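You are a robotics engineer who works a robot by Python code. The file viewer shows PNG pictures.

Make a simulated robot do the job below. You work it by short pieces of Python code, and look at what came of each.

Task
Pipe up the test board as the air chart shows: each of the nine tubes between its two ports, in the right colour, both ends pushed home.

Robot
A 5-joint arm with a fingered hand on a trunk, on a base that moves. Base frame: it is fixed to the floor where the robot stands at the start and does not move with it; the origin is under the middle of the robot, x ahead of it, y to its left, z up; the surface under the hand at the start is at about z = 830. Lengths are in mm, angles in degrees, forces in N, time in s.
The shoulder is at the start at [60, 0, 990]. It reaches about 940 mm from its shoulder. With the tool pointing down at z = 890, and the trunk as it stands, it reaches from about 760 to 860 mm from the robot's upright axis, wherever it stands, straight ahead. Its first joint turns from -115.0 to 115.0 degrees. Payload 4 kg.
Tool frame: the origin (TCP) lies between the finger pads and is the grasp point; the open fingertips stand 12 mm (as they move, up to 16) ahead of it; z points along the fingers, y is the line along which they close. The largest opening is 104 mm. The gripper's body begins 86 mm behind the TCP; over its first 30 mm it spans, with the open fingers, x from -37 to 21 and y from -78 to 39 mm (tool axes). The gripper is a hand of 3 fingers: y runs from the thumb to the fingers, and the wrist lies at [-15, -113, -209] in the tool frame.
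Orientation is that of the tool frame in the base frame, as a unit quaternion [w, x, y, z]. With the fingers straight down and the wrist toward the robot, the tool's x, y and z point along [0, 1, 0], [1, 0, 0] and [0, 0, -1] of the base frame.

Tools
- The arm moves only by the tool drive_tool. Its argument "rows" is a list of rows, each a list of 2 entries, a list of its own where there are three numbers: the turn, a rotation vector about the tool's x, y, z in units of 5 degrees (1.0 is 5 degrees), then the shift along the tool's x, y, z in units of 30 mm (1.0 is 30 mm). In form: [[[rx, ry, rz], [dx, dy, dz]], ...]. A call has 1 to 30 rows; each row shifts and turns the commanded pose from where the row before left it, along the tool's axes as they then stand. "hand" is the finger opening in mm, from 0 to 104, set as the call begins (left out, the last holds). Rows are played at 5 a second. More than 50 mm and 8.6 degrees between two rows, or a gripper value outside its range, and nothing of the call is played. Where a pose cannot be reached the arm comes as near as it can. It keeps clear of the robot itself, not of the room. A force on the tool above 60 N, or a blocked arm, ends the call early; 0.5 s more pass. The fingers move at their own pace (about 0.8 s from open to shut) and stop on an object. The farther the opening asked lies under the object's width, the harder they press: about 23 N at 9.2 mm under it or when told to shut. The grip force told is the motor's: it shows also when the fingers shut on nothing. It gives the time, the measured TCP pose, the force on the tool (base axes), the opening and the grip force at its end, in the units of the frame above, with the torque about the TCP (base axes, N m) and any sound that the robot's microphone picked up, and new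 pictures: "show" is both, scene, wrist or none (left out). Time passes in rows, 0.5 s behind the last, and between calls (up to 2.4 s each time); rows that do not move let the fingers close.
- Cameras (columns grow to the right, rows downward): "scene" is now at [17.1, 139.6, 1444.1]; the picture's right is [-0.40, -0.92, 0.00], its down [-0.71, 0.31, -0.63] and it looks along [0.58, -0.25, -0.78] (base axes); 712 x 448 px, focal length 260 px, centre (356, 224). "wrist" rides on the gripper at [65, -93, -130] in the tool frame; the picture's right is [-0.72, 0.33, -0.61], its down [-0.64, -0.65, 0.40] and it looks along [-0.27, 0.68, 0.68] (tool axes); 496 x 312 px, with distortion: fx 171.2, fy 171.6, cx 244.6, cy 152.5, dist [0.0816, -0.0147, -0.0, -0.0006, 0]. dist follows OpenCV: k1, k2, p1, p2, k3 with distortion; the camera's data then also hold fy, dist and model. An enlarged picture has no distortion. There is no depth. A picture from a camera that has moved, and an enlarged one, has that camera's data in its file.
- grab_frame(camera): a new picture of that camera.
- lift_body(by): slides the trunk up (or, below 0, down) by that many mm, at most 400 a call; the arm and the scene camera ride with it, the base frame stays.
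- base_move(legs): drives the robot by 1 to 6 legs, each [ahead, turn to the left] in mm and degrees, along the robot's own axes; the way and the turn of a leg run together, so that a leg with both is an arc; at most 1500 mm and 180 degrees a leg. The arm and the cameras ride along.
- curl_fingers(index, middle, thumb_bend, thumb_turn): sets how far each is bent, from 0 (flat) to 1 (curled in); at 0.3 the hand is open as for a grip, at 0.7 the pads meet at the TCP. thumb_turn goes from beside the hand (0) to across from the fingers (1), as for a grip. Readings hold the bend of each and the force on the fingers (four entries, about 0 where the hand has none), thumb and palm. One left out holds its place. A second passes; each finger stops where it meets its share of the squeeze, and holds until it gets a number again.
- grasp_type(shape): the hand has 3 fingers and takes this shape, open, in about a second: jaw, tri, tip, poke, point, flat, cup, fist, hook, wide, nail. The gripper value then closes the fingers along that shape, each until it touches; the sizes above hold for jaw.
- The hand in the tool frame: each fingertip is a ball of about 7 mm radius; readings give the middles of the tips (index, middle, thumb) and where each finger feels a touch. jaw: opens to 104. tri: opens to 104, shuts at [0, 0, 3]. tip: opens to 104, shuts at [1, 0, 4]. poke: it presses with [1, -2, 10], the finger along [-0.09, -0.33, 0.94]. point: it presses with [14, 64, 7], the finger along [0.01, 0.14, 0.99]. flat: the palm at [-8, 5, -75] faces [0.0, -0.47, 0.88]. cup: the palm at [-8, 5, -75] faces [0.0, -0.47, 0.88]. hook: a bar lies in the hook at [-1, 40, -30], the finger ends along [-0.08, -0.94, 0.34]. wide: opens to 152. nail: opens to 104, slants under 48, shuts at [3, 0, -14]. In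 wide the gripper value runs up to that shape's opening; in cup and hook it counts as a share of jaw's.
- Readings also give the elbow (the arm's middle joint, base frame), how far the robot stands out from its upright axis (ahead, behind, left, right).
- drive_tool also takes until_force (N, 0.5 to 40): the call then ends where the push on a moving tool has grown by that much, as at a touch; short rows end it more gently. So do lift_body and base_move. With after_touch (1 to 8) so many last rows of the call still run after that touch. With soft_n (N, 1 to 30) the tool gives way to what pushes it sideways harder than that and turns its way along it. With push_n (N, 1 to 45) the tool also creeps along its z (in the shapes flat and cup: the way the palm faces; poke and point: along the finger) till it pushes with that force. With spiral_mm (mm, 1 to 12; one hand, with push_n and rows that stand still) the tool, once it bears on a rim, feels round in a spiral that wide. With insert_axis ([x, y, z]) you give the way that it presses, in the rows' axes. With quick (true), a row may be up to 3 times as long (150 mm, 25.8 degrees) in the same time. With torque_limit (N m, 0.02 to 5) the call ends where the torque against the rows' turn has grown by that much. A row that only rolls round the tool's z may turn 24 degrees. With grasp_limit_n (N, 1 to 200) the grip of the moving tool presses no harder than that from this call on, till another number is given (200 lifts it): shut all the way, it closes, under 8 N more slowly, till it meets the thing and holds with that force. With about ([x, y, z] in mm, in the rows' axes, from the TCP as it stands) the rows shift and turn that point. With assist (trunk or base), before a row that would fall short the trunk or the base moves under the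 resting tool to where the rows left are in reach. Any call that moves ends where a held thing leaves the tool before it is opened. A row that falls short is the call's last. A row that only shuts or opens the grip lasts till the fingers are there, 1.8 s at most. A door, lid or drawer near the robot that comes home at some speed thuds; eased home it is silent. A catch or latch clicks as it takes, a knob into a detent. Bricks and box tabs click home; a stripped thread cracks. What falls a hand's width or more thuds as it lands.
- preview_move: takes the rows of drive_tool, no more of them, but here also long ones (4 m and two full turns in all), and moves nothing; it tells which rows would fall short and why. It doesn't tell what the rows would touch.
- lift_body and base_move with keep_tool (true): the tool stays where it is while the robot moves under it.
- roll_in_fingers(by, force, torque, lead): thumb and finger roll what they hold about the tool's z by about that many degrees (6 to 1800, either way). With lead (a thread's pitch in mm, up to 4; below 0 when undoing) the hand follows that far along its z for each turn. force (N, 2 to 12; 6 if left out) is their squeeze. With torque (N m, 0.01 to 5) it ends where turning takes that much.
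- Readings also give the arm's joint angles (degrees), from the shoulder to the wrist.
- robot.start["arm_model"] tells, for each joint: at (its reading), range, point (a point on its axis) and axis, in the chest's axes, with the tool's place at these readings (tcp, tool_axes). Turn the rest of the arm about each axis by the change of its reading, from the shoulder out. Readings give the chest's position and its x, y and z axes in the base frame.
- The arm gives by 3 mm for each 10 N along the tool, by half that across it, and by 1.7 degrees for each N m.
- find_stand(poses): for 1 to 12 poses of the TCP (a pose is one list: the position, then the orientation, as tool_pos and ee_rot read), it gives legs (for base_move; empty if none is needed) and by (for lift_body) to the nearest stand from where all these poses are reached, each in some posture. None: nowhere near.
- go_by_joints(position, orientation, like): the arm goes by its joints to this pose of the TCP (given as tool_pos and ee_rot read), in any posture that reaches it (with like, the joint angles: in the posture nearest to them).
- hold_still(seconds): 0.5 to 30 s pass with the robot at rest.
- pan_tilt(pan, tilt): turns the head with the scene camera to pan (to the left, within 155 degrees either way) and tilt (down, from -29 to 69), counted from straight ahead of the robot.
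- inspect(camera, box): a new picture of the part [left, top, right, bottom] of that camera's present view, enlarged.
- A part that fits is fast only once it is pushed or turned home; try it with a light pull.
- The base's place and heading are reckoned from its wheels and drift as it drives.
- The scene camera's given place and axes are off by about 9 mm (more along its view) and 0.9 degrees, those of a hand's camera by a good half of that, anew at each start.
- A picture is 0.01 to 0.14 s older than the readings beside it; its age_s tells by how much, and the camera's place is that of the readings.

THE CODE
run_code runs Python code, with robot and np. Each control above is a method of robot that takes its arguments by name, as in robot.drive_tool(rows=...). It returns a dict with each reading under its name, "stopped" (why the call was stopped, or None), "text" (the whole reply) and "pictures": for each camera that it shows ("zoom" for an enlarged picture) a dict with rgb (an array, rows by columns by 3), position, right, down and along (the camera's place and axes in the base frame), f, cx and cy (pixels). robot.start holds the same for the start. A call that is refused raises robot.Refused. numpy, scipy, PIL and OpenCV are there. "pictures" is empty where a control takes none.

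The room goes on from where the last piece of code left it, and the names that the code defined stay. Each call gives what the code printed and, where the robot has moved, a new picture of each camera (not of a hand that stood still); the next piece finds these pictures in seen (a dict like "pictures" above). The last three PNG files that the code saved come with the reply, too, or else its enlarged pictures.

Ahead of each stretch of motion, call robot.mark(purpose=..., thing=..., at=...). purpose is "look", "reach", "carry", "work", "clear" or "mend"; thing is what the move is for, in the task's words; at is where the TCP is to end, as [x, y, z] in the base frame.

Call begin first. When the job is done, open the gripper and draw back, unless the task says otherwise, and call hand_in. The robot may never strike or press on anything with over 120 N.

Request:
begin()

```text
The code runs in /workdir/runs/start0.
clock: 0.0
tool_pos: [296.7, 14.0, 956.6]
ee_rot: [-0.212, 0.674, 0.675, -0.213]
wrist_force: [0.1, 0.2, 0.0]
ft_torque: [0.02, -0.02, -0.01]
finger_gap: 103.5
grip_force: 0.1
shape: jaw
bend: [0.3, 0.3, 0.3, 0.97]
finger forces: [0.0, 0.0, 0.0, 0.0, 0.1, 0.1]
fingertips: [[6.3, 58.3, 3.3], [-11.5, 58.9, 4.4], [-0.4, -59.5, 1.8]]
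joint angles: [0.1, -17.8, 0.0, 135.3, 0.0, 60.4, 0.0]
elbow: [-7.3, 0.3, 1324.0]
trunk travel left (down, up): [-503.0, 487.0]
robot x, y, heading: [-2.0, 0.5, -0.3]
stands out: [384.0, 286.0, 326.0, 326.0]
chest position: [0.6, 0.5, 990.5]
chest axes: [[1.0, 0.0, 0.0], [0.0, 1.0, -0.0001], [0.0, 0.0001, 1.0]]
head pan, tilt: [-23.3, 51.1]
at 0 s; pictures: scene, wrist
```

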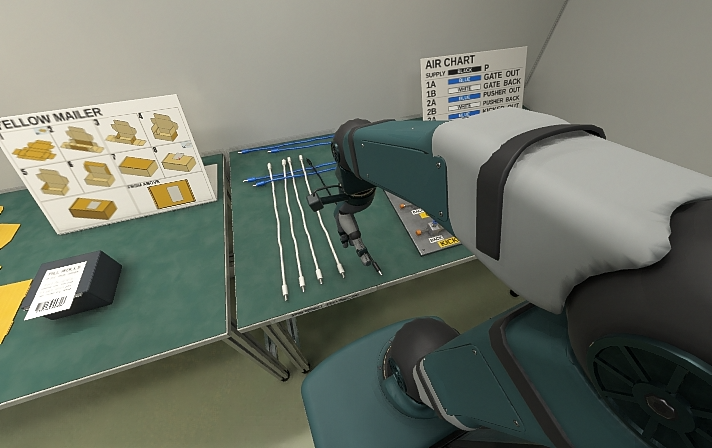

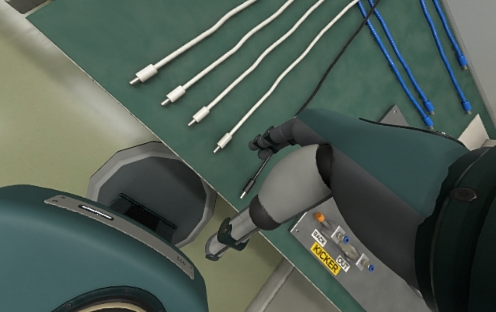

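```python
import json
for k,v in robot.start.items():
    if k not in ('pictures','text'):
        print(k, v)
for k,p in robot.start['pictures'].items():
    print(k,{a:b for a,b in p.items() if a!='rgb'})
r=robot.inspect(camera='scene',box=[400,35,550,130])
r=robot.inspect(camera='scene',box=[220,120,480,320])
r=robot.inspect(camera='wrist',box=[260,150,496,312])
```

```text
stopped None
clock 0.0
tool_pos [296.7, 14.0, 956.6]
ee_rot [-0.212, 0.674, 0.675, -0.213]
wrist_force [0.1, 0.2, 0.0]
ft_torque [0.02, -0.02, -0.01]
finger_gap 103.5
grip_force 0.1
shape jaw
bend [0.3, 0.3, 0.3, 0.97]
finger forces [0.0, 0.0, 0.0, 0.0, 0.1, 0.1]
fingertips [[6.3, 58.3, 3.3], [-11.5, 58.9, 4.4], [-0.4, -59.5, 1.8]]
joint angles [0.1, -17.8, 0.0, 135.3, 0.0, 60.4, 0.0]
elbow [-7.3, 0.3, 1324.0]
trunk travel left (down, up) [-503.0, 487.0]
robot x, y, heading [-2.0, 0.5, -0.3]
stands out [384.0, 286.0, 326.0, 326.0]
chest position [0.6, 0.5, 990.5]
chest axes [[1.0, 0.0, 0.0], [0.0, 1.0, -0.0001], [0.0, 0.0001, 1.0]]
head pan, tilt [-23.3, 51.1]
arm_model {'at': [0.05, -17.76, 0.0, 135.34, 0.0, 60.38, 0.0], 'range': [[-112.0, 112.0], [-18.0, 155.0], [0.0, 0.0], [2.0, 147.0], [0.0, 0.0], [-115.0, 115.0], [-172.0, 172.0]], 'point': [[60.0, -0.1, -99.9], [60.0, -0.1, 0.1], [28.9, -0.1, 97.0], [-7.9, 0.0, 334.7], [110.0, -0.1, 315.2], [323.7, -0.3, 203.6], [326.2, -0.3, 133.7]], 'axis': [[0.0, 0.0001, -1.0], [0.0009, 1.0, 0.0001], [0.0, 0.0, 0.0], [0.0009, 1.0, 0.0001], [0.0, 0.0, 0.0], [0.0009, 1.0, 0.0001], [0.0357, 0.0, -0.9994]], 'slides': [False, False, False, False, False, False, False], 'tcp': [296.8, 14.8, -32.9], 'tool_axes': [[0.001, 1.0, 0.0001], [0.8196, -0.0008, -0.5729], [-0.5729, 0.0006, -0.8196]]}
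scene {'position': array([  17.1,  139.6, 1444.1]), 'right': array([-3.963e-01, -9.181e-01,  1.000e-04]), 'down': array([-0.7147,  0.3085, -0.6277]), 'along': array([ 0.5763, -0.2488, -0.7784]), 'f': 260.2, 'cx': 356.0, 'cy': 224.0, 'age_s': 0.019}
wrist {'position': array([ 294.4,   80.6, 1118.1]), 'right': array([ 0.6182, -0.7199,  0.3155]), 'down': array([-0.7671, -0.6401,  0.0427]), 'along': array([ 0.1711, -0.2685, -0.9479]), 'f': 171.2, 'cx': 244.6, 'cy': 152.5, 'fy': 171.6, 'dist': array([ 0.0816, -0.0147, -0.    , -0.0006,  0.    ]), 'model': 'radial', 'age_s': 0.048}
at 0 s; pictures: 002_zoom.png, 003_zoom.png, 004_zoom.png
```

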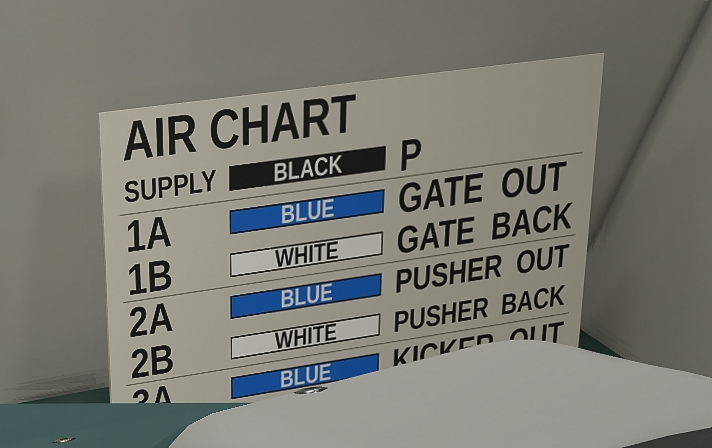

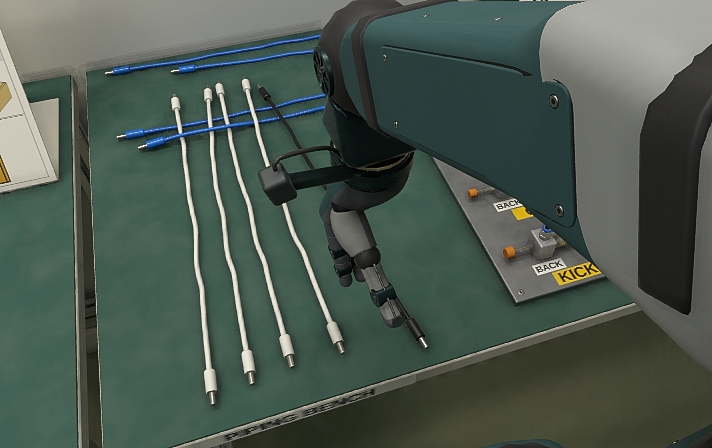

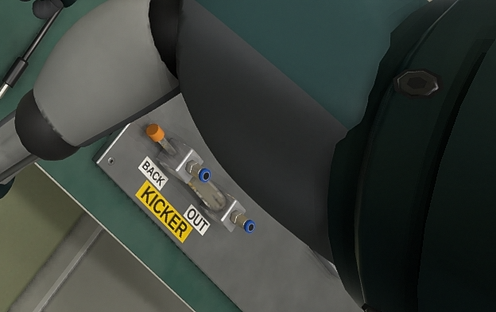

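```python
import numpy as np, cv2
from PIL import Image
from scipy.spatial.transform import Rotation as Rot
np.set_printoptions(precision=2,suppress=True,linewidth=160)
def ray(p,u,v):
    x=(u-p['cx'])/p['f']; y=(v-p['cy'])/p.get('fy',p['f'])
    if p.get('dist') is not None:
        K=np.array([[p['f'],0,p['cx']],[0,p.get('fy',p['f']),p['cy']],[0,0,1]])
        x,y=cv2.undistortPoints(np.array([[[u,v]]],float),K,np.array(p['dist'],float))[0,0]
    d=np.array(p['along'])+x*np.array(p['right'])+y*np.array(p['down'])
    return np.array(p['position'],float),d/np.linalg.norm(d)
def onz(p,u,v,z):
    o,d=ray(p,u,v); return o+d*(z-o[2])/d[2]
def proj(p,P):
    d=np.array(P,float)-p['position']
    x=d@p['right']/(d@p['along']); y=d@p['down']/(d@p['along'])
    if p.get('dist') is not None:
        k1,k2,p1,p2,k3=p['dist']; r2=x*x+y*y; s=1+k1*r2+k2*r2*r2+k3*r2**3
        x,y=x*s+2*p1*x*y+p2*(r2+2*x*x), y*s+p1*(r2+2*y*y)+2*p2*x*y
    return np.array([p['cx']+p['f']*x,p['cy']+p.get('fy',p['f'])*y])
def tri(rays):
    A=np.zeros((3,3));b=np.zeros(3)
    for o,d in rays:
        M=np.eye(3)-np.outer(d,d);A+=M;b+=M@o
    P=np.linalg.solve(A,b)
    return P,[float(np.linalg.norm(np.cross(P-o,d))) for o,d in rays]
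def save(p,name,scale=1):
    im=Image.fromarray(p['rgb'] if isinstance(p,dict) else p)
    if scale!=1: im=im.resize((int(im.width*scale),int(im.height*scale)),Image.LANCZOS)
    im.save(name)
def zoom(cam,box):
    return robot.inspect(camera=cam,box=[int(b) for b in box])['pictures']['zoom']
S0=robot.start['pictures']['scene'];W0=robot.start['pictures']['wrist']
for n,(u,v) in dict(tblFL=(238,330),tblFR=(476,257),tblBL=(229,151),tblBR=(585,125),boardFL=(421,255),w1n=(285,294),w1f=(269,166),w4n=(341,270),w4f=(301,159),bk_n=(378,269),bk_f=(309,162),bl1=(243,152),bl2=(270,151),bl3=(250,179),bl4=(260,184)).items():
    print(n,onz(S0,u,v,835))
for n,(a,b) in dict(w1=((285,294),(146,73)),w2=((302,286),(175,95)),w3=((320,278),(200,115)),w4=((341,270),(224,141)),board=((421,255),(290,232))).items():
    print(n,tri([ray(S0,*a),ray(W0,*b)]))
z1=zoom('wrist',[115,50,275,210]); z2=zoom('wrist',[340,0,496,150]); z3=zoom('wrist',[290,200,390,290])
print({a:b for a,b in z1.items() if a!='rgb'},z1['rgb'].shape)
```

```text
tblFL [290.9  312.31 835.  ]
tblFR [ 232.13 -309.85  835.  ]
tblBL [998.22 253.63 835.  ]
tblBR [  580.99 -1186.1    835.  ]
boardFL [ 297.07 -175.53  835.  ]
w1n [333.56 194.07 835.  ]
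w1f [845.22 129.5  835.  ]
w4n [340.9   42.81 835.  ]
w4f [838.82  10.45 835.  ]
bk_n [304.97 -47.93 835.  ]
bk_f [809.58 -11.96 835.  ]
bl1 [970.07 204.61 835.  ]
bl2 [935.1  107.34 835.  ]
bl3 [800.29 204.94 835.  ]
bl4 [760.57 177.56 835.  ]
w1 (array([341.42, 193.48, 815.63]), [2.970556491980513, 2.9705564919804246])
w2 (array([345.1 , 146.93, 816.82]), [3.4694250768817794, 3.469425076881812])
w3 (array([345.18,  98.32, 825.21]), [2.0730606686904447, 2.0730606686904194])
w4 (array([335.26,  43.37, 845.66]), [1.1186268005746636, 1.1186268005746858])
board (array([ 291.1 , -168.41,  841.07]), [4.191624864753957, 4.191624864754016])
{'position': array([ 294.4,   80.6, 1118.1]), 'right': array([ 0.62, -0.72,  0.32]), 'down': array([-0.77, -0.64,  0.04]), 'along': array([ 0.17, -0.27, -0.95]), 'f': 341.4, 'cx': 341.9, 'cy': 198.4, 'age_s': 0.048} (312, 496, 3)
at 0 s; pictures: 005_zoom.png, 006_zoom.png, 007_zoom.png
```

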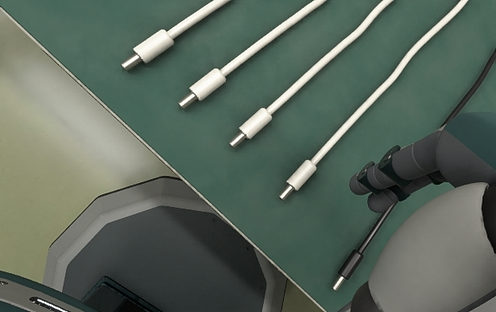

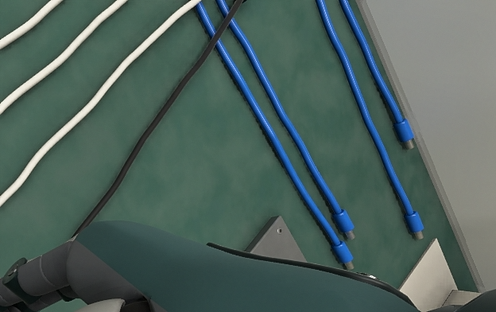

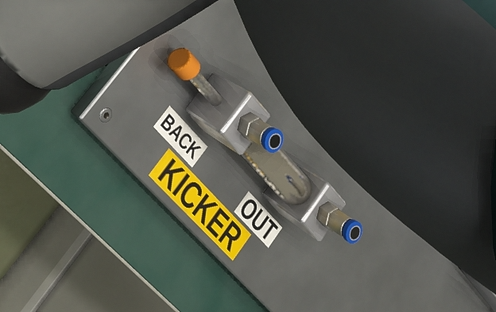

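```python
z1=zoom('wrist',[190,100,340,270]); z2=zoom('scene',[300,175,420,295]); z3=zoom('scene',[220,240,560,448])
for n,(u,v) in dict(boardBL=(395,105),bl_r1=(428,122),bl_r2=(429,107),bl_r3=(467,105),bl_r4=(463,62),edgeA=(0,0),edgeB=(355,311),edgeC=(150,135)).items():
    print(n,onz(W0,u,v,833))
print('legs',onz(S0,285,378,0),onz(S0,306,368,0),onz(S0,513,293,0))
print(robot.start['text'])
```

```text
boardBL [ 658.64 -206.74  833.  ]
bl_r1 [ 705.16 -314.62  833.  ]
bl_r2 [ 732.41 -291.12  833.  ]
bl_r3 [ 836.1  -392.88  833.  ]
bl_r4 [ 895.83 -300.4   833.  ]
edgeA [292.45 320.64 833.  ]
edgeB [ 247.85 -415.22  833.  ]
edgeC [272.55 127.25 833.  ]
legs [345.42 371.05   0.  ] [346.66 265.76   0.  ] [ 242.79 -962.37    0.  ]
clock: 0.0
tool_pos: [296.7, 14.0, 956.6]
ee_rot: [-0.212, 0.674, 0.675, -0.213]
wrist_force: [0.1, 0.2, 0.0]
ft_torque: [0.02, -0.02, -0.01]
finger_gap: 103.5
grip_force: 0.1
shape: jaw
bend: [0.3, 0.3, 0.3, 0.97]
finger forces: [0.0, 0.0, 0.0, 0.0, 0.1, 0.1]
fingertips: [[6.3, 58.3, 3.3], [-11.5, 58.9, 4.4], [-0.4, -59.5, 1.8]]
joint angles: [0.1, -17.8, 0.0, 135.3, 0.0, 60.4, 0.0]
elbow: [-7.3, 0.3, 1324.0]
trunk travel left (down, up): [-503.0, 487.0]
robot x, y, heading: [-2.0, 0.5, -0.3]
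stands out: [384.0, 286.0, 326.0, 326.0]
chest position: [0.6, 0.5, 990.5]
chest axes: [[1.0, 0.0, 0.0], [0.0, 1.0, -0.0001], [0.0, 0.0001, 1.0]]
head pan, tilt: [-23.3, 51.1]
at 0 s; pictures: 008_zoom.png, 009_zoom.png, 010_zoom.png
```

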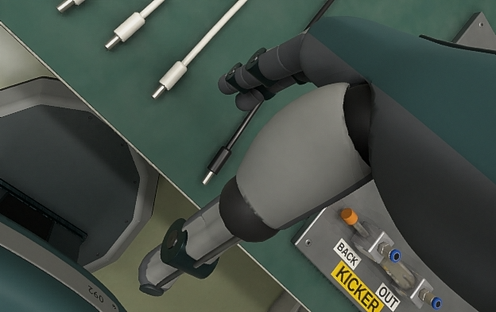

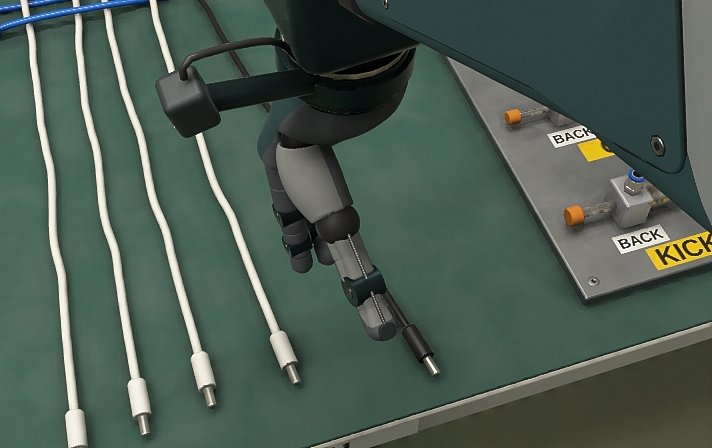

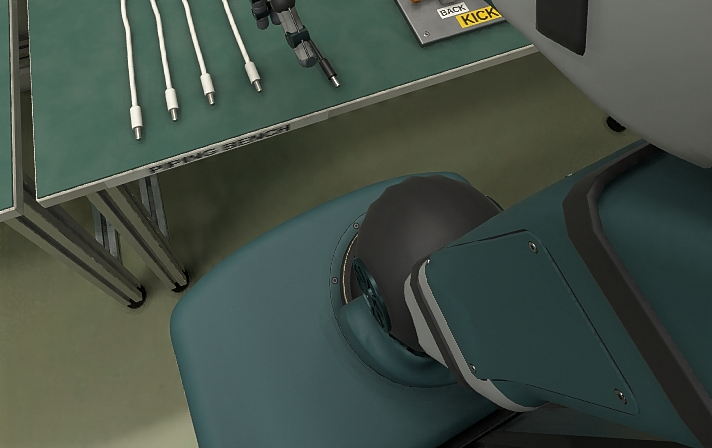

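```python
for z in (890,840,790):
    print(z,[tuple(np.round(onz(W0,u,v,z)[:2])) for u,v in [(0,187),(50,185),(100,195),(150,222),(190,260),(205,290),(207,311)]])
    print(z,[tuple(np.round(onz(S0,u,v,z)[:2])) for u,v in [(315,447),(303,400),(302,385),(312,362),(340,343),(400,323),(440,316),(460,320)]])
AM=robot.start['arm_model']
def quat2R(q): return Rot.from_quat([q[1],q[2],q[3],q[0]]).as_matrix()
def R2quat(R):
    q=Rot.from_matrix(R).as_quat(); return [float(q[3]),float(q[0]),float(q[1]),float(q[2])]
def fk_chest(q):
    p=np.array(AM['tcp'],float); R=np.array(AM['tool_axes']).T
    for i in (6,5,3,1,0):
        ax=np.array(AM['axis'][i]);ax=ax/np.linalg.norm(ax); c=np.array(AM['point'][i])
        M=Rot.from_rotvec(ax*np.radians(q[i]-AM['at'][i])).as_matrix()
        p=c+M@(p-c);R=M@R
    return p,R
p,R=fk_chest(AM['at']);print(p,R, quat2R(robot.start['ee_rot']))
print('roll axis in tool',R.T@np.array(AM['axis'][6]),'wrist pt',R.T@(np.array(AM['point'][5])-p),'roll pt',R.T@(np.array(AM['point'][6])-p))
```

```text
890 [(np.float64(164.0), np.float64(174.0)), (np.float64(184.0), np.float64(149.0)), (np.float64(197.0), np.float64(111.0)), (np.float64(199.0), np.float64(53.0)), (np.float64(186.0), np.float64(-17.0)), (np.float64(166.0), np.float64(-58.0)), (np.float64(148.0), np.float64(-78.0))]
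890 [(np.float64(28.0), np.float64(207.0)), (np.float64(97.0), np.float64(207.0)), (np.float64(120.0), np.float64(203.0)), (np.float64(149.0), np.float64(175.0)), (np.float64(159.0), np.float64(113.0)), (np.float64(146.0), np.float64(-17.0)), (np.float64(125.0), np.float64(-102.0)), (np.float64(102.0), np.float64(-136.0))]
840 [(np.float64(135.0), np.float64(194.0)), (np.float64(160.0), np.float64(163.0)), (np.float64(176.0), np.float64(118.0)), (np.float64(178.0), np.float64(47.0)), (np.float64(162.0), np.float64(-38.0)), (np.float64(138.0), np.float64(-89.0)), (np.float64(116.0), np.float64(-113.0))]
840 [(np.float64(29.0), np.float64(213.0)), (np.float64(104.0), np.float64(213.0)), (np.float64(129.0), np.float64(208.0)), (np.float64(161.0), np.float64(178.0)), (np.float64(172.0), np.float64(111.0)), (np.float64(158.0), np.float64(-31.0)), (np.float64(135.0), np.float64(-124.0)), (np.float64(109.0), np.float64(-161.0))]
790 [(np.float64(107.0), np.float64(214.0)), (np.float64(135.0), np.float64(178.0)), (np.float64(155.0), np.float64(124.0)), (np.float64(157.0), np.float64(40.0)), (np.float64(139.0), np.float64(-59.0)), (np.float64(110.0), np.float64(-119.0)), (np.float64(83.0), np.float64(-148.0))]
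790 [(np.float64(30.0), np.float64(219.0)), (np.float64(111.0), np.float64(219.0)), (np.float64(138.0), np.float64(214.0)), (np.float64(173.0), np.float64(181.0)), (np.float64(185.0), np.float64(108.0)), (np.float64(170.0), np.float64(-45.0)), (np.float64(145.0), np.float64(-146.0)), (np.float64(117.0), np.float64(-185.0))]
[296.8  14.8 -32.9] [[ 0.    0.82 -0.57]
 [ 1.   -0.    0.  ]
 [ 0.   -0.57 -0.82]] [[-0.    0.82 -0.57]
 [ 1.    0.   -0.  ]
 [-0.   -0.57 -0.82]]
roll axis in tool [-0.   0.6  0.8] wrist pt [ -15.05 -113.43 -209.26] roll pt [ -15.05  -71.34 -153.4 ]
at 0 s; pictures: none, as the robot has not moved
```

```python
def brief(r):
    print({k:r.get(k) for k in ('stopped','clock','tool_pos','ee_rot','wrist_force','ft_torque','finger_gap','grip_force','joint angles','robot x, y, heading','chest position')})
robot.mark(purpose='look',thing='test board and air chart',at=[-2,-297,957])
r=robot.base_move(legs=[[0,-92]]);brief(r)
r=robot.pan_tilt(pan=52,tilt=45);brief(r)
S1=r['pictures']['scene']
```

```text
{'stopped': None, 'clock': 4.4, 'tool_pos': [-8.7, -296.1, 957.2], 'ee_rot': [-0.301, 0.953, -0.038, 0.012], 'wrist_force': [1.1, 1.5, -0.3], 'ft_torque': [0.02, -0.02, -0.03], 'finger_gap': 103.5, 'grip_force': 0.1, 'joint angles': [0.0, -17.7, 0.0, 135.4, 0.0, 60.3, 0.0], 'robot x, y, heading': [0.6, 3.6, -94.4], 'chest position': [0.7, 0.5, 990.5]}
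{'stopped': None, 'clock': 6.3, 'tool_pos': [-8.5, -296.1, 957.2], 'ee_rot': [-0.301, 0.953, -0.038, 0.012], 'wrist_force': [-1.0, -0.3, -0.1], 'ft_torque': [0.04, 0.01, 0.0], 'finger_gap': 103.5, 'grip_force': 0.1, 'joint angles': [0.1, -17.7, 0.0, 135.4, 0.0, 60.3, 0.0], 'robot x, y, heading': [0.6, 3.6, -94.4], 'chest position': [0.7, 0.4, 990.5]}
at 6 s; pictures: scene, wrist
```

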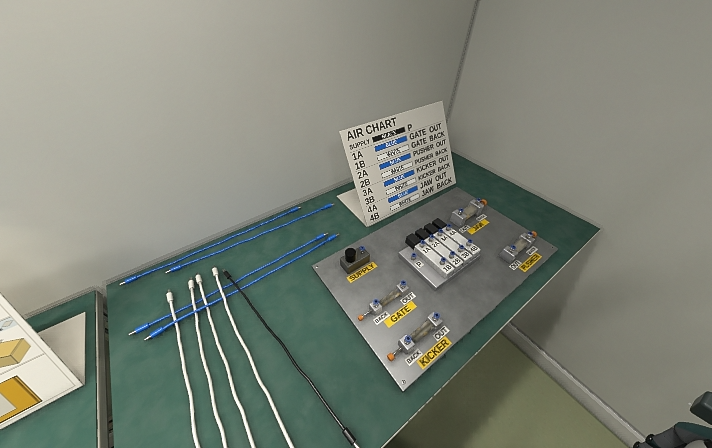

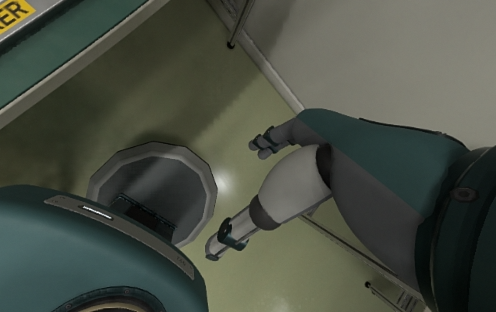

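```python
S1=seen['scene'];print({a:b for a,b in S1.items() if a!='rgb'})
Z1={}
Z1['chart']=zoom('scene',[300,95,520,232])
Z1['valve']=zoom('scene',[385,215,505,291])
Z1['left']=zoom('scene',[300,240,500,370])
```

```text
{'position': array([ 243.8,  -14.9, 1453.5]), 'right': array([-0.68, -0.74,  0.  ]), 'down': array([-0.52,  0.48, -0.71]), 'along': array([ 0.52, -0.48, -0.71]), 'f': 260.2, 'cx': 356.0, 'cy': 224.0, 'age_s': 0.036}
at 6 s; pictures: 014_zoom.png, 015_zoom.png, 016_zoom.png
```

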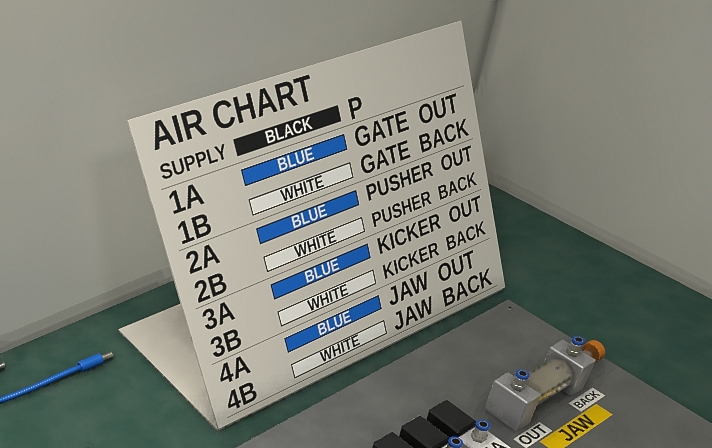

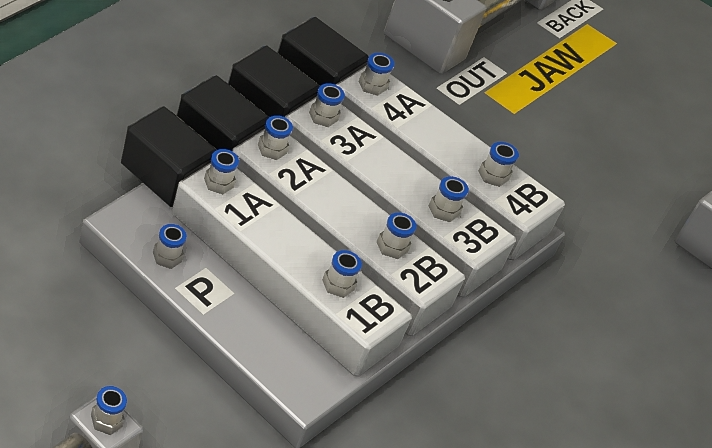

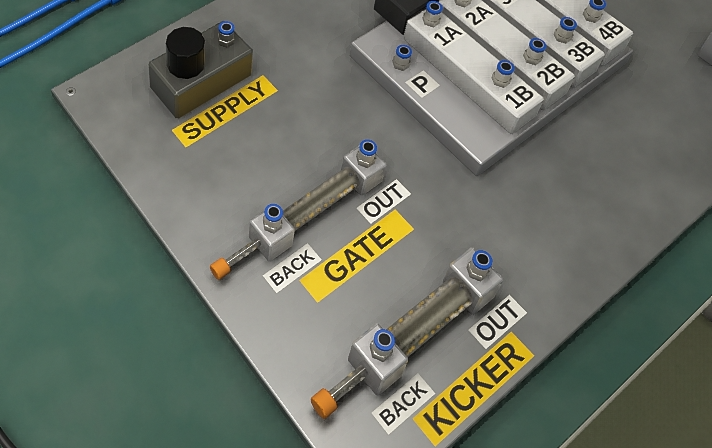

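```python
Z1['right']=zoom('scene',[440,192,565,272])
Z1['blueL']=zoom('scene',[110,250,260,345])
Z1['blueR']=zoom('scene',[260,190,380,275])
```

```text
at 6 s; pictures: 017_zoom.png, 018_zoom.png, 019_zoom.png
```

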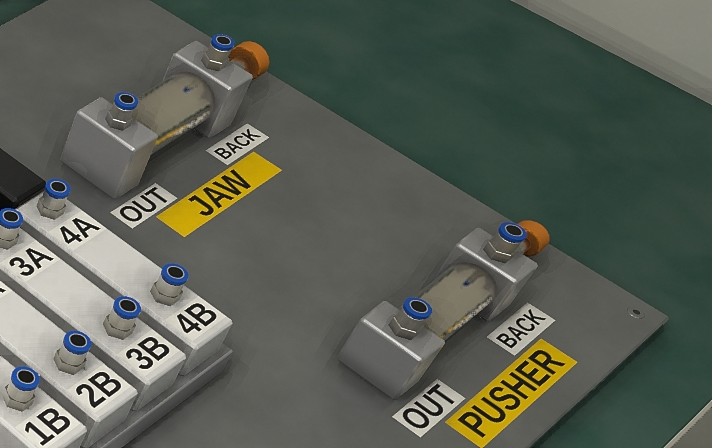

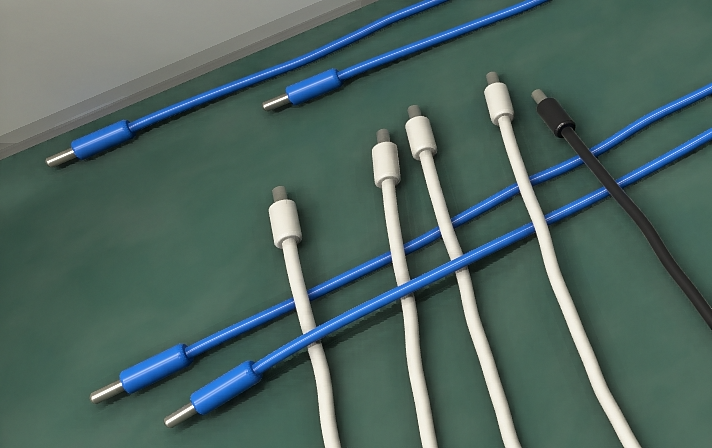

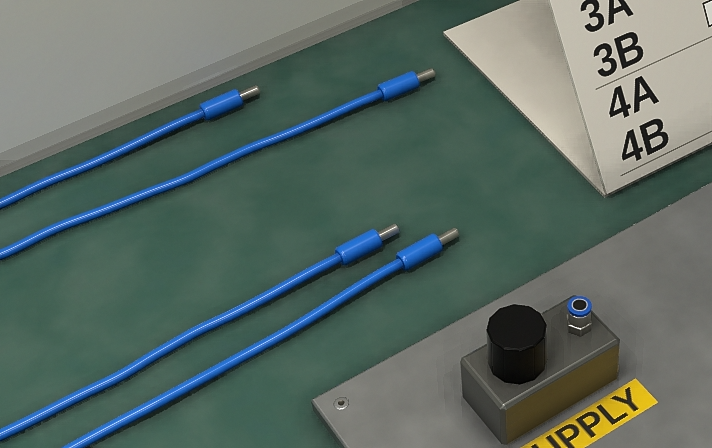

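```python
def ring(p,u,v,w=22):
    # centre of a port's dark hole/blue ring near (u,v): ellipse fit of the inner edge
    im=p['rgb'].astype(float); u0,v0=int(max(u-w,0)),int(max(v-w,0))
    sub=im[v0:int(v+w),u0:int(u+w)]
    sub=cv2.resize(sub,None,fx=4,fy=4,interpolation=cv2.INTER_CUBIC)
    dark=(sub.max(2)<55).astype(np.uint8)
    n,lab,st,cen=cv2.connectedComponentsWithStats(dark)
    if n<2: return None
    c0=np.array([(u-u0+.5)*4,(v-v0+.5)*4])
    k=min([i for i in range(1,n) if st[i,4]>30] or [1],key=lambda i:np.linalg.norm(cen[i]-c0))
    return (u0+(cen[k][0]+.5)/4-.5,v0+(cen[k][1]+.5)/4-.5),st[k,2]/4,st[k,3]/4
PP={'P':('valve',172,235),'1A':('valve',225,159),'2A':('valve',279,125),'3A':('valve',331,93),'4A':('valve',380,62),
'1B':('valve',347,262),'2B':('valve',401,223),'3B':('valve',454,187),'4B':('valve',505,152),'GO':('valve',112,399),
'SUP':('left',227,27),'GB':('left',274,212),'KO':('left',483,260),'KB':('left',384,339),
'JO':('right',126,100),'JB':('right',223,41),'PO':('right',417,308),'PB':('right',513,231)}
RAY={}
for n,(k,u,v) in PP.items():
    rr=ring(Z1[k],u,v,12); uv=rr[0]
    RAY[n]=[ray(Z1[k],*uv)]
    P=onz(Z1[k],*uv,885); d=(P-Z1[k]['position'])@Z1[k]['along']
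    print(n,np.round(uv,1),P,'hole',round(rr[1]*d/Z1[k]['f'],1))
print('board',[onz(S1,u,v,838) for u,v in [(312,266),(403,392),(557,248),(456,187)]])
print('table',[onz(S1,u,v,830) for u,v in [(382,447),(601,228),(455,152),(106,286)]])
print('chart',[onz(S1,u,v,830) for u,v in [(336,196),(367,227),(456,183)]])
PL={'b1L':('blueL',(47,163),(74,153),(130,131)),'b2L':('blueL',(264,107),(289,96),(338,79)),'b3L':('blueL',(92,398),(124,383),(186,356)),'b4L':('blueL',(166,423),(196,404),(256,372)),
'w1F':('blueL',(279,188),(282,206),(288,240)),'w2F':('blueL',(382,131),(384,148),(388,180)),'w3F':('blueL',(414,107),(417,122),(425,152)),'w4F':('blueL',(491,73),(495,88),(503,117)),'kF':('blueL',(537,92),(546,104),(565,129)),
'b1R':('blueR',(258,91),(240,97),(203,111)),'b2R':('blueR',(435,74),(417,80),(381,92)),'b3R':('blueR',(397,230),(379,238),(339,256)),'b4R':('blueR',(457,233),(439,242),(401,262))}
for n,(k,a,b,c) in PL.items():
    A,B,C=[onz(Z1[k],*x,836.5) for x in (a,b,c)]
    print(n,(B+C)/2,'hd',round(np.degrees(np.arctan2(*(A-C)[1::-1]))),'stem',round(np.linalg.norm(A-B),1),'sleeve',round(np.linalg.norm(B-C),1))
print(tri([ray(S1,403,392),ray(S0,421,255)]),tri([ray(S1,169,297),ray(S0,269,166)]),tri([ray(S1,106,286),ray(S0,229,151)]))
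```

```text
P [172.7 233.4] [ 466.81 -437.39  885.  ] hole 6.9
1A [225.  158.1] [ 478.95 -493.41  885.  ] hole 7.1
2A [279.2 124.3] [ 474.37 -531.69  885.  ] hole 7.1
3A [331.2  91.7] [ 469.83 -569.99  885.  ] hole 7.3
4A [381.2  60.5] [ 465.24 -608.27  885.  ] hole 7.4
1B [347.  260.4] [ 402.35 -484.19  885.  ] hole 7.4
2B [401.8 222.3] [ 397.78 -522.45  885.  ] hole 7.3
3B [454.4 185.7] [ 393.2  -560.75  885.  ] hole 7.4
4B [504.6 150.6] [ 388.62 -599.03  885.  ] hole 7.5
GO [111.6 397.8] [ 428.33 -347.38  885.  ] hole 7.0
SUP [226.1  26.5] [ 581.44 -349.23  885.  ] hole 6.6
GB [273.3 211.3] [ 439.11 -259.    885.  ] hole 6.4
KO [482.3 258.6] [ 321.09 -336.75  885.  ] hole 6.8
KB [384.  338.9] [ 331.68 -247.69  885.  ] hole 6.5
JO [126.3  98.5] [ 479.01 -700.22  885.  ] hole 7.3
JB [223.  40.] [ 468.14 -791.36  885.  ] hole 7.6
PO [418.2 306. ] [ 292.92 -669.12  885.  ] hole 7.8
PB [513.3 229.9] [ 282.2  -759.06  885.  ] hole 7.7
board [array([ 657.74, -222.88,  838.  ]), array([ 277.32, -175.48,  838.  ]), array([ 204.63, -815.78,  838.  ]), array([ 584.77, -858.51,  838.  ])]
table [array([247.59, -82.85, 830.  ]), array([  136.42, -1028.02,   830.  ]), array([  742.34, -1104.03,   830.  ]), array([990.1, 229.2, 830. ])]
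chart [array([ 866.66, -483.69,  830.  ]), array([ 668.69, -455.26,  830.  ]), array([ 603.91, -892.81,  830.  ])]
b1L [957.65 172.28 836.5 ] hd 79 stem 13.2 sleeve 28.0
b2L [915.09  68.93 836.5 ] hd 78 stem 13.6 sleeve 26.8
b3L [784.7  182.82 836.5 ] hd 79 stem 13.7 sleeve 27.2
b4L [749.97 158.86 836.5 ] hd 87 stem 13.3 sleeve 26.8
w1F [828.84 109.34 836.5 ] hd -9 stem 13.7 sleeve 25.1
w2F [829.98  55.01 836.5 ] hd -14 stem 13.3 sleeve 24.2
w3F [834.99  33.57 836.5 ] hd -10 stem 12.4 sleeve 24.6
w4F [828.13  -9.74 836.5 ] hd -11 stem 13.0 sleeve 24.5
kF [795.42 -30.57 836.5 ] hd 2 stem 12.2 sleeve 24.8
b1R [ 900.04 -320.94  836.5 ] hd -102 stem 12.9 sleeve 26.6
b2R [ 833.63 -420.53  836.5 ] hd -105 stem 13.6 sleeve 26.8
b3R [ 733.06 -310.49  836.5 ] hd -100 stem 12.4 sleeve 27.2
b4R [ 704.83 -335.21  836.5 ] hd -96 stem 13.0 sleeve 27.3
(array([ 278.36, -162.21,  870.51]), [5.4514454523268405, 5.451445452326817]) (array([856.39, 122.37, 819.03]), [9.339443091791372, 9.339443091791361]) (array([1037.72,  251.1 ,  800.75]), [11.219918604928054, 11.21991860492822])
at 6 s; pictures: none, as the robot has not moved
```

```python
from scipy.optimize import least_squares, brentq
RT=np.array([0,0.6018,0.7987]); WT=np.array([-15.05,-113.43,-209.26])
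def Rz(a): return Rot.from_euler('z',a,degrees=True).as_matrix()
def hv(a): return np.array([np.cos(np.radians(a)),np.sin(np.radians(a)),0])
def hd(v): return np.degrees(np.arctan2(v[1],v[0]))
def wrap(a): return (a+180)%360-180
DN=np.array([0,0,-1.])
class St: pass
st=St()
def upd(r):
    st.r=r; st.p=np.array(r['tool_pos'],float); st.R=quat2R(r['ee_rot']); st.q=np.array(r['joint angles'],float)
    st.cp=np.array(r['chest position'],float); st.cR=np.array(r['chest axes'],float).T; st.base=np.array(r['robot x, y, heading'],float)
    return r
upd(r)
def chest(): return (st.cp,st.cR)
def mkchest(x,y,h,z=990.5): return (np.array([x,y,z],float),Rz(h))
def fk(q,ch=None):
    cp,cR=ch or chest(); p,R=fk_chest(q); return cp+cR@p,cR@R
L1=np.hypot(67.9,334.6);L2=np.hypot(331.6,131.1)
A1=np.degrees(np.arctan2(334.6,-67.9));A2=np.degrees(np.arctan2(-131.1,331.6));A3=np.degrees(np.arctan2(-0.9994,0.0357))
LO=np.array([-112,-18,0,2,0,-115,-172.]);HI=np.array([112,155,0,147,0,115,172.])
def ik(p,R,ch=None):
    cp,cR=ch or chest(); p=cR.T@(np.array(p,float)-cp);R=cR.T@R
    w=p+R@WT-np.array([60,0,0]); r=R@RT; az=hd(w); e=hv(az); rho=np.hypot(w[0],w[1]); D=np.hypot(rho,w[2])
    c=np.clip((L1**2+D**2-L2**2)/(2*L1*D),-1,1); a1=np.degrees(np.arctan2(w[2],rho)+np.arccos(c))
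    el=L1*np.array([np.cos(np.radians(a1)),np.sin(np.radians(a1))]); a2=np.degrees(np.arctan2(w[2]-el[1],rho-el[0]))
    a3=np.degrees(np.arctan2(r[2],r@e))
    d2=wrap(A1-a1); d4=wrap(A2-a2-d2); d6=wrap(A3-a3-d2-d4)
    q=np.array([-az,AM['at'][1]+d2,0,AM['at'][3]+d4,0,wrap(AM['at'][5]+d6),0])
    R0=fk_chest(q)[1]; x0=R0[:,0]; x=R[:,0]; rr=R0@RT
    q[6]=np.degrees(np.arctan2(np.cross(x0,x)@rr,x0@x))
    off=np.degrees(np.arcsin(r@hv(az+90)))
    ok=bool(np.all(q>=LO-1e-6) and np.all(q<=HI+1e-6) and D<L1+L2-1)
    return q,off,ok
def yaw_fit(p,R0,inward=False,ch=None,pt=np.zeros(3)):
    # turn R0 about the vertical till the roll axis lies in the arm's plane; p is the place of tool point pt
    cp,cR=ch or chest(); sh=cp+cR@np.array([60,0,0.]); R=R0
    def f(a):
        R=Rz(a)@R0; w=p-R@pt+R@WT-sh; r=R@RT
        return r[0]*w[1]-r[1]*w[0]
    a0=wrap(hd(np.array(p)-sh)+(180 if inward else 0)-hd(R0@RT))
    return Rz(brentq(f,a0-45,a0+45))@R0
def Rpick(tau,mir,delta=0):
    s=np.array([1.,0,0]); t=np.radians(tau); z=np.sin(t)*s+np.cos(t)*DN
    y=np.array([0,-1. if mir else 1.,0]); R=np.c_[np.cross(y,z),y,z]
    return Rot.from_rotvec(s*np.radians(delta)).as_matrix()@R
def s_tool(a,mir): return np.array([np.sin(np.radians(a))*(1 if mir else -1),0,np.cos(np.radians(a))])
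def Rins(s):
    return Rot.align_vectors([DN],[np.array(s,float)])[0].as_matrix()
print(ik(st.p,st.R),st.q)
TA=-6.7
def T2B(u,v,z=0): return Rz(TA)@np.array([u,v,z],float)
def B2T(p): return Rz(-TA)@np.array(p,float)
PORT0={n:RAY[n][0][0]+RAY[n][0][1]*(890-RAY[n][0][0][2])/RAY[n][0][1][2] for n in RAY}
print({n:B2T(p)[:2].round() for n,p in PORT0.items()})
for v0 in (-150,-220,-300):
  for zc in (990,1100,1200):
    b=T2B(-20,v0);ch=mkchest(b[0],b[1],TA-30,zc)
    p=np.array([335,30,837.]);R=yaw_fit(p,Rpick(45,False),True,ch)
    print(v0,zc,'pick hd',round(hd(R@s_tool(45,False))),ik(p,R,ch)[::2])
    for n in ('4B','2B'):
        p=PORT0[n]+[0,0,13];R=yaw_fit(p,Rins(s_tool(45,False)),False,ch)
        print('    ',n,ik(p,R,ch)[::2])
```

```text
(array([  0.24, -17.75,   0.  , 135.39,   0.  ,  60.42,  -0.16]), np.float64(0.010781006087547656), True) [  0.1 -17.7   0.  135.4   0.   60.3   0. ]
{'P': array([ 512., -376.]), '1A': array([ 531., -430.]), '2A': array([ 531., -468.]), '3A': array([ 531., -507.]), '4A': array([ 530., -545.]), '1B': array([ 454., -430.]), '2B': array([ 454., -468.]), '3B': array([ 454., -506.]), '4B': array([ 454., -545.]), 'GO': array([ 464., -292.]), 'SUP': array([ 615., -276.]), 'GB': array([ 464., -204.]), 'KO': array([ 357., -294.]), 'KB': array([ 357., -205.]), 'JO': array([ 555., -634.]), 'JB': array([ 555., -725.]), 'PO': array([ 368., -625.]), 'PB': array([ 368., -714.])}
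-150 990 pick hd 163 (array([-66.61,  46.09,   0.  ,  84.58,   0.  , 104.95, 121.03]), True)
     4B (array([ 14.74,  15.72,   0.  , 128.58,   0.  , -19.91,  58.95]), True)
     2B (array([  8.59,   9.83,   0.  , 137.32,   0.  , -22.76,  58.95]), True)
-150 1100 pick hd 163 (array([-66.61,  58.55,   0.  ,  81.87,   0.  ,  95.2 , 121.03]), True)
     4B (array([ 14.74,  32.99,   0.  , 128.31,   0.  , -36.91,  58.95]), True)
     2B (array([  8.59,  29.58,   0.  , 137.03,   0.  , -42.22,  58.95]), True)
-150 1200 pick hd 163 (array([-66.61,  72.1 ,   0.  ,  73.89,   0.  ,  89.63, 121.03]), True)
     4B (array([ 14.74,  50.34,   0.  , 122.69,   0.  , -48.64,  58.95]), True)
     2B (array([  8.59,  48.91,   0.  , 130.96,   0.  , -55.48,  58.95]), True)
-220 990 pick hd 171 (array([-74.05,  53.77,   0.  ,  69.77,   0.  , 112.08, 121.03]), True)
     4B (array([  9.16,  10.29,   0.  , 136.67,   0.  , -22.57,  58.95]), True)
     2B (array([  1.92,   5.09,   0.  , 143.82,   0.  , -24.51,  58.95]), True)
-220 1100 pick hd 171 (array([-74.05,  65.56,   0.  ,  66.68,   0.  , 103.38, 121.03]), True)
     4B (array([  9.16,  29.83,   0.  , 136.38,   0.  , -41.81,  58.95]), True)
     2B (array([  1.92,  27.3 ,   0.  , 143.49,   0.  , -46.41,  58.95]), True)
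-220 1200 pick hd 171 (array([-74.05,  79.25,   0.  ,  57.13,   0.  ,  99.24, 121.03]), True)
     4B (array([  9.16,  48.99,   0.  , 130.35,   0.  , -54.94,  58.95]), True)
     2B (array([  1.92,  48.49,   0.  , 136.95,   0.  , -61.05,  58.95]), True)
-300 990 pick hd 177 (array([-80.71,  67.72,   0.  ,  42.65,   0.  , 125.25, 121.03]), False)
     4B (array([  1.57,   4.85,   0.  , 144.13,   0.  , -24.59,  58.95]), True)
     2B (array([ -6.96,   0.75,   0.  , 149.27,   0.  , -25.63,  58.95]), False)
-300 1100 pick hd 177 (array([-80.71,  79.83,   0.  ,  37.13,   0.  , 118.66, 121.03]), False)
     4B (array([  1.57,  27.2 ,   0.  , 143.8 ,   0.  , -46.61,  58.95]), True)
     2B (array([ -6.96,  25.63,   0.  , 148.92,   0.  , -50.16,  58.95]), False)
-300 1200 pick hd 177 (array([-80.71, 100.59,   0.  ,  12.3 ,   0.  , 122.73, 121.03]), False)
     4B (array([  1.57,  48.49,   0.  , 137.23,   0.  , -61.33,  58.95]), True)
     2B (array([ -6.96,  48.72,   0.  , 141.85,   0.  , -66.18,  58.95]), True)
at 6 s; pictures: none, as the robot has not moved
```

```python
robot.mark(purpose='reach',thing='white tube',at=[230,-370,957])
r=upd(robot.base_move(legs=[[175,-12],[0,72]]));brief(r)
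r=upd(robot.grasp_type(shape='tip'));print(r['text'])
r=upd(robot.pan_tilt(pan=50,tilt=58));S2=r['pictures']['scene']
print({a:b for a,b in S2.items() if a!='rgb'})
```

```text
{'stopped': None, 'clock': 10.8, 'tool_pos': [225.0, -318.4, 957.0], 'ee_rot': [-0.264, 0.838, 0.455, -0.143], 'wrist_force': [-0.7, 0.0, 0.3], 'ft_torque': [-0.01, -0.02, 0.01], 'finger_gap': 103.5, 'grip_force': 0.1, 'joint angles': [0.0, -17.7, 0.0, 135.4, 0.0, 60.3, 0.0], 'robot x, y, heading': [-32.2, -171.9, -32.8], 'chest position': [-31.6, -169.1, 990.4]}
clock: 11.7
tool_pos: [225.1, -318.5, 957.0]
ee_rot: [-0.263, 0.839, 0.455, -0.143]
wrist_force: [-0.7, 1.3, -1.5]
ft_torque: [0.0, -0.01, 0.0]
finger_gap: 98.3
grip_force: 0.0
shape: tip
bend: [0.31, 0.92, 0.3, 0.97]
finger forces: [0.1, 0.1, 0.0, 0.0, 0.1, 0.0]
fingertips: [[1.3, 58.2, 2.2], [-9.4, -2.7, -44.7], [-0.4, -59.5, 1.8]]
joint angles: [0.0, -17.8, 0.0, 135.4, 0.0, 60.3, 0.1]
elbow: [-37.9, -165.6, 1325.3]
trunk travel left (down, up): [-503.0, 487.0]
robot x, y, heading: [-32.2, -171.9, -32.8]
stands out: [381.0, 286.0, 326.0, 326.0]
chest position: [-31.5, -169.2, 990.4]
chest axes: [[0.8381, -0.5455, 0.0], [0.5455, 0.8381, -0.0001], [0.0, 0.0001, 1.0]]
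head pan, tilt: [51.9, 44.9]
{'position': array([  84.9,   30.1, 1434.6]), 'right': array([ 0.29, -0.96,  0.  ]), 'down': array([-0.81, -0.25, -0.53]), 'along': array([ 0.51,  0.15, -0.85]), 'f': 260.2, 'cx': 356.0, 'cy': 224.0, 'age_s': 0.045}
at 13 s; pictures: scene, wrist
```

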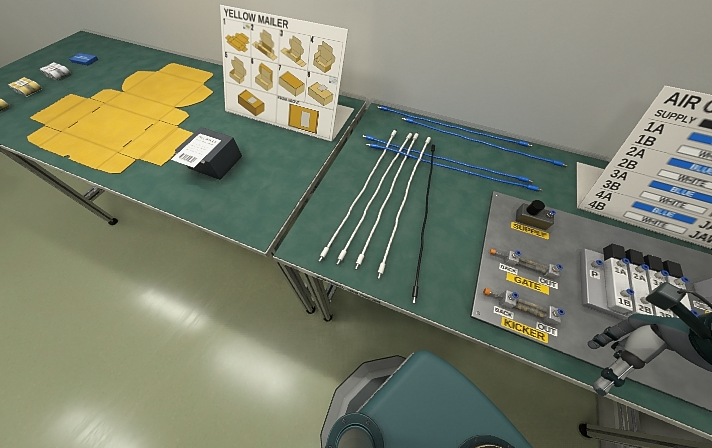

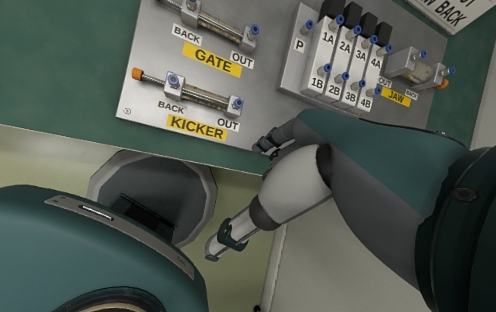

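```python
S2=seen['scene'];W2=seen['wrist']
def zoomat(cam,P,full,w=None):
    u,v=proj(full,P); H,W=full['rgb'].shape[:2]
    w=w or W/6; h=w*H/W
    l=np.clip(u-w/2,0,W-w);t=np.clip(v-h/2,0,H-h)
    return zoom(cam,[l,t,l+w,t+h])
def holes(p,dmax=70):
    # dark discs enclosed by a blue ring: list of (u,v,major axis)
    im=cv2.resize(p['rgb'],None,fx=3,fy=3,interpolation=cv2.INTER_CUBIC).astype(int)
    blue=((im[...,2]-im[...,0]>35)&(im[...,2]-im[...,1]>18)).astype(np.uint8)
    blue=cv2.morphologyEx(blue,cv2.MORPH_CLOSE,np.ones((3,3),np.uint8))
    cs,h=cv2.findContours(blue,cv2.RETR_CCOMP,cv2.CHAIN_APPROX_NONE);out=[]
    for c,hh in zip(cs,h[0] if h is not None else []):
        if hh[3]>=0 and len(c)>30:
            (u,v),(a,b),ang=cv2.fitEllipse(c)
            if abs(cv2.contourArea(c)/(np.pi*a*b/4)-1)<0.08: out.append(((u+.5)/3-.5,(v+.5)/3-.5,max(a,b)/3))
    return out
ZW=[zoom('wrist',b) for b in ([150,0,270,120],[285,5,405,115],[380,30,470,100])]
ZS=[zoom('scene',b) for b in ([470,240,600,322],[580,250,712,333],[495,180,614,255])]
for z in ZW+ZS: print(np.round(holes(z),1).tolist(),z['f'])
for k in ('valve','left','right'): print(np.round(holes(Z1[k]),1).tolist())
def mosaic(ps,name,cols=2):
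    ims=[p['rgb'] if isinstance(p,dict) else p for p in ps]
    H=max(i.shape[0] for i in ims);W=max(i.shape[1] for i in ims);rows=(len(ims)+cols-1)//cols
    M=np.zeros((rows*H,cols*W,3),np.uint8)
    for k,i in enumerate(ims): M[k//cols*H:k//cols*H+i.shape[0],k%cols*W:k%cols*W+i.shape[1]]=i
    Image.fromarray(M).save(name)
mosaic(ZW,'a.png');mosaic(ZS+[zoom('scene',[570,280,712,410])],'b.png')
```

```text
[[324.7, 262.2, 16.3], [147.9, 202.4, 20.9], [368.1, 70.2, 16.7]] 471.8
[[345.9, 240.2, 13.3], [303.0, 219.2, 14.0], [256.5, 196.5, 14.5], [206.0, 171.8, 15.4], [462.8, 143.4, 12.0], [371.0, 123.7, 13.4], [329.3, 98.4, 14.2], [284.2, 70.9, 15.0], [151.2, 51.4, 15.5], [235.2, 41.1, 16.0]] 509.5
[[66.0, 258.8, 21.7], [365.5, 181.6, 18.1], [249.5, 106.6, 19.9], [105.4, 75.8, 22.2], [39.8, 35.8, 23.2]] 800.8
[[500.1, 391.6, 28.3], [250.2, 300.5, 25.7], [492.4, 144.6, 24.4], [266.2, 69.3, 22.4]] 1421.3
[[621.1, 339.0, 32.7], [275.0, 223.7, 28.9], [572.5, 159.0, 29.6], [462.3, 124.5, 28.4], [354.9, 90.9, 27.2], [107.5, 65.1, 24.6], [250.4, 58.1, 26.2]] 1403.3
[[141.4, 434.3, 24.6], [348.9, 191.1, 23.0]] 1554.0
[[111.6, 397.9, 19.9], [347.0, 260.5, 19.7], [172.7, 233.4, 17.9], [401.9, 222.2, 19.4], [454.3, 185.7, 19.1], [225.0, 158.2, 17.9], [504.6, 150.6, 18.8], [279.2, 124.2, 17.7], [331.2, 91.7, 17.5], [381.1, 60.5, 17.3]]
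[[384.0, 338.8, 14.4], [482.3, 258.6, 13.4], [273.3, 211.3, 11.6], [368.0, 146.2, 11.1], [505.7, 65.9, 11.0], [403.7, 50.1, 9.8], [537.8, 43.5, 10.6], [226.1, 26.5, 9.5], [568.4, 22.1, 10.4], [434.3, 6.1, 9.7]]
[[25.5, 376.2, 18.6], [77.5, 339.9, 18.4], [418.3, 306.0, 19.1], [127.4, 305.1, 18.1], [175.1, 271.9, 17.9], [10.4, 215.9, 16.6], [57.9, 186.2, 16.3], [126.3, 98.5, 15.3], [223.1, 39.9, 15.0]]
at 13 s; pictures: a.png, b.png
```

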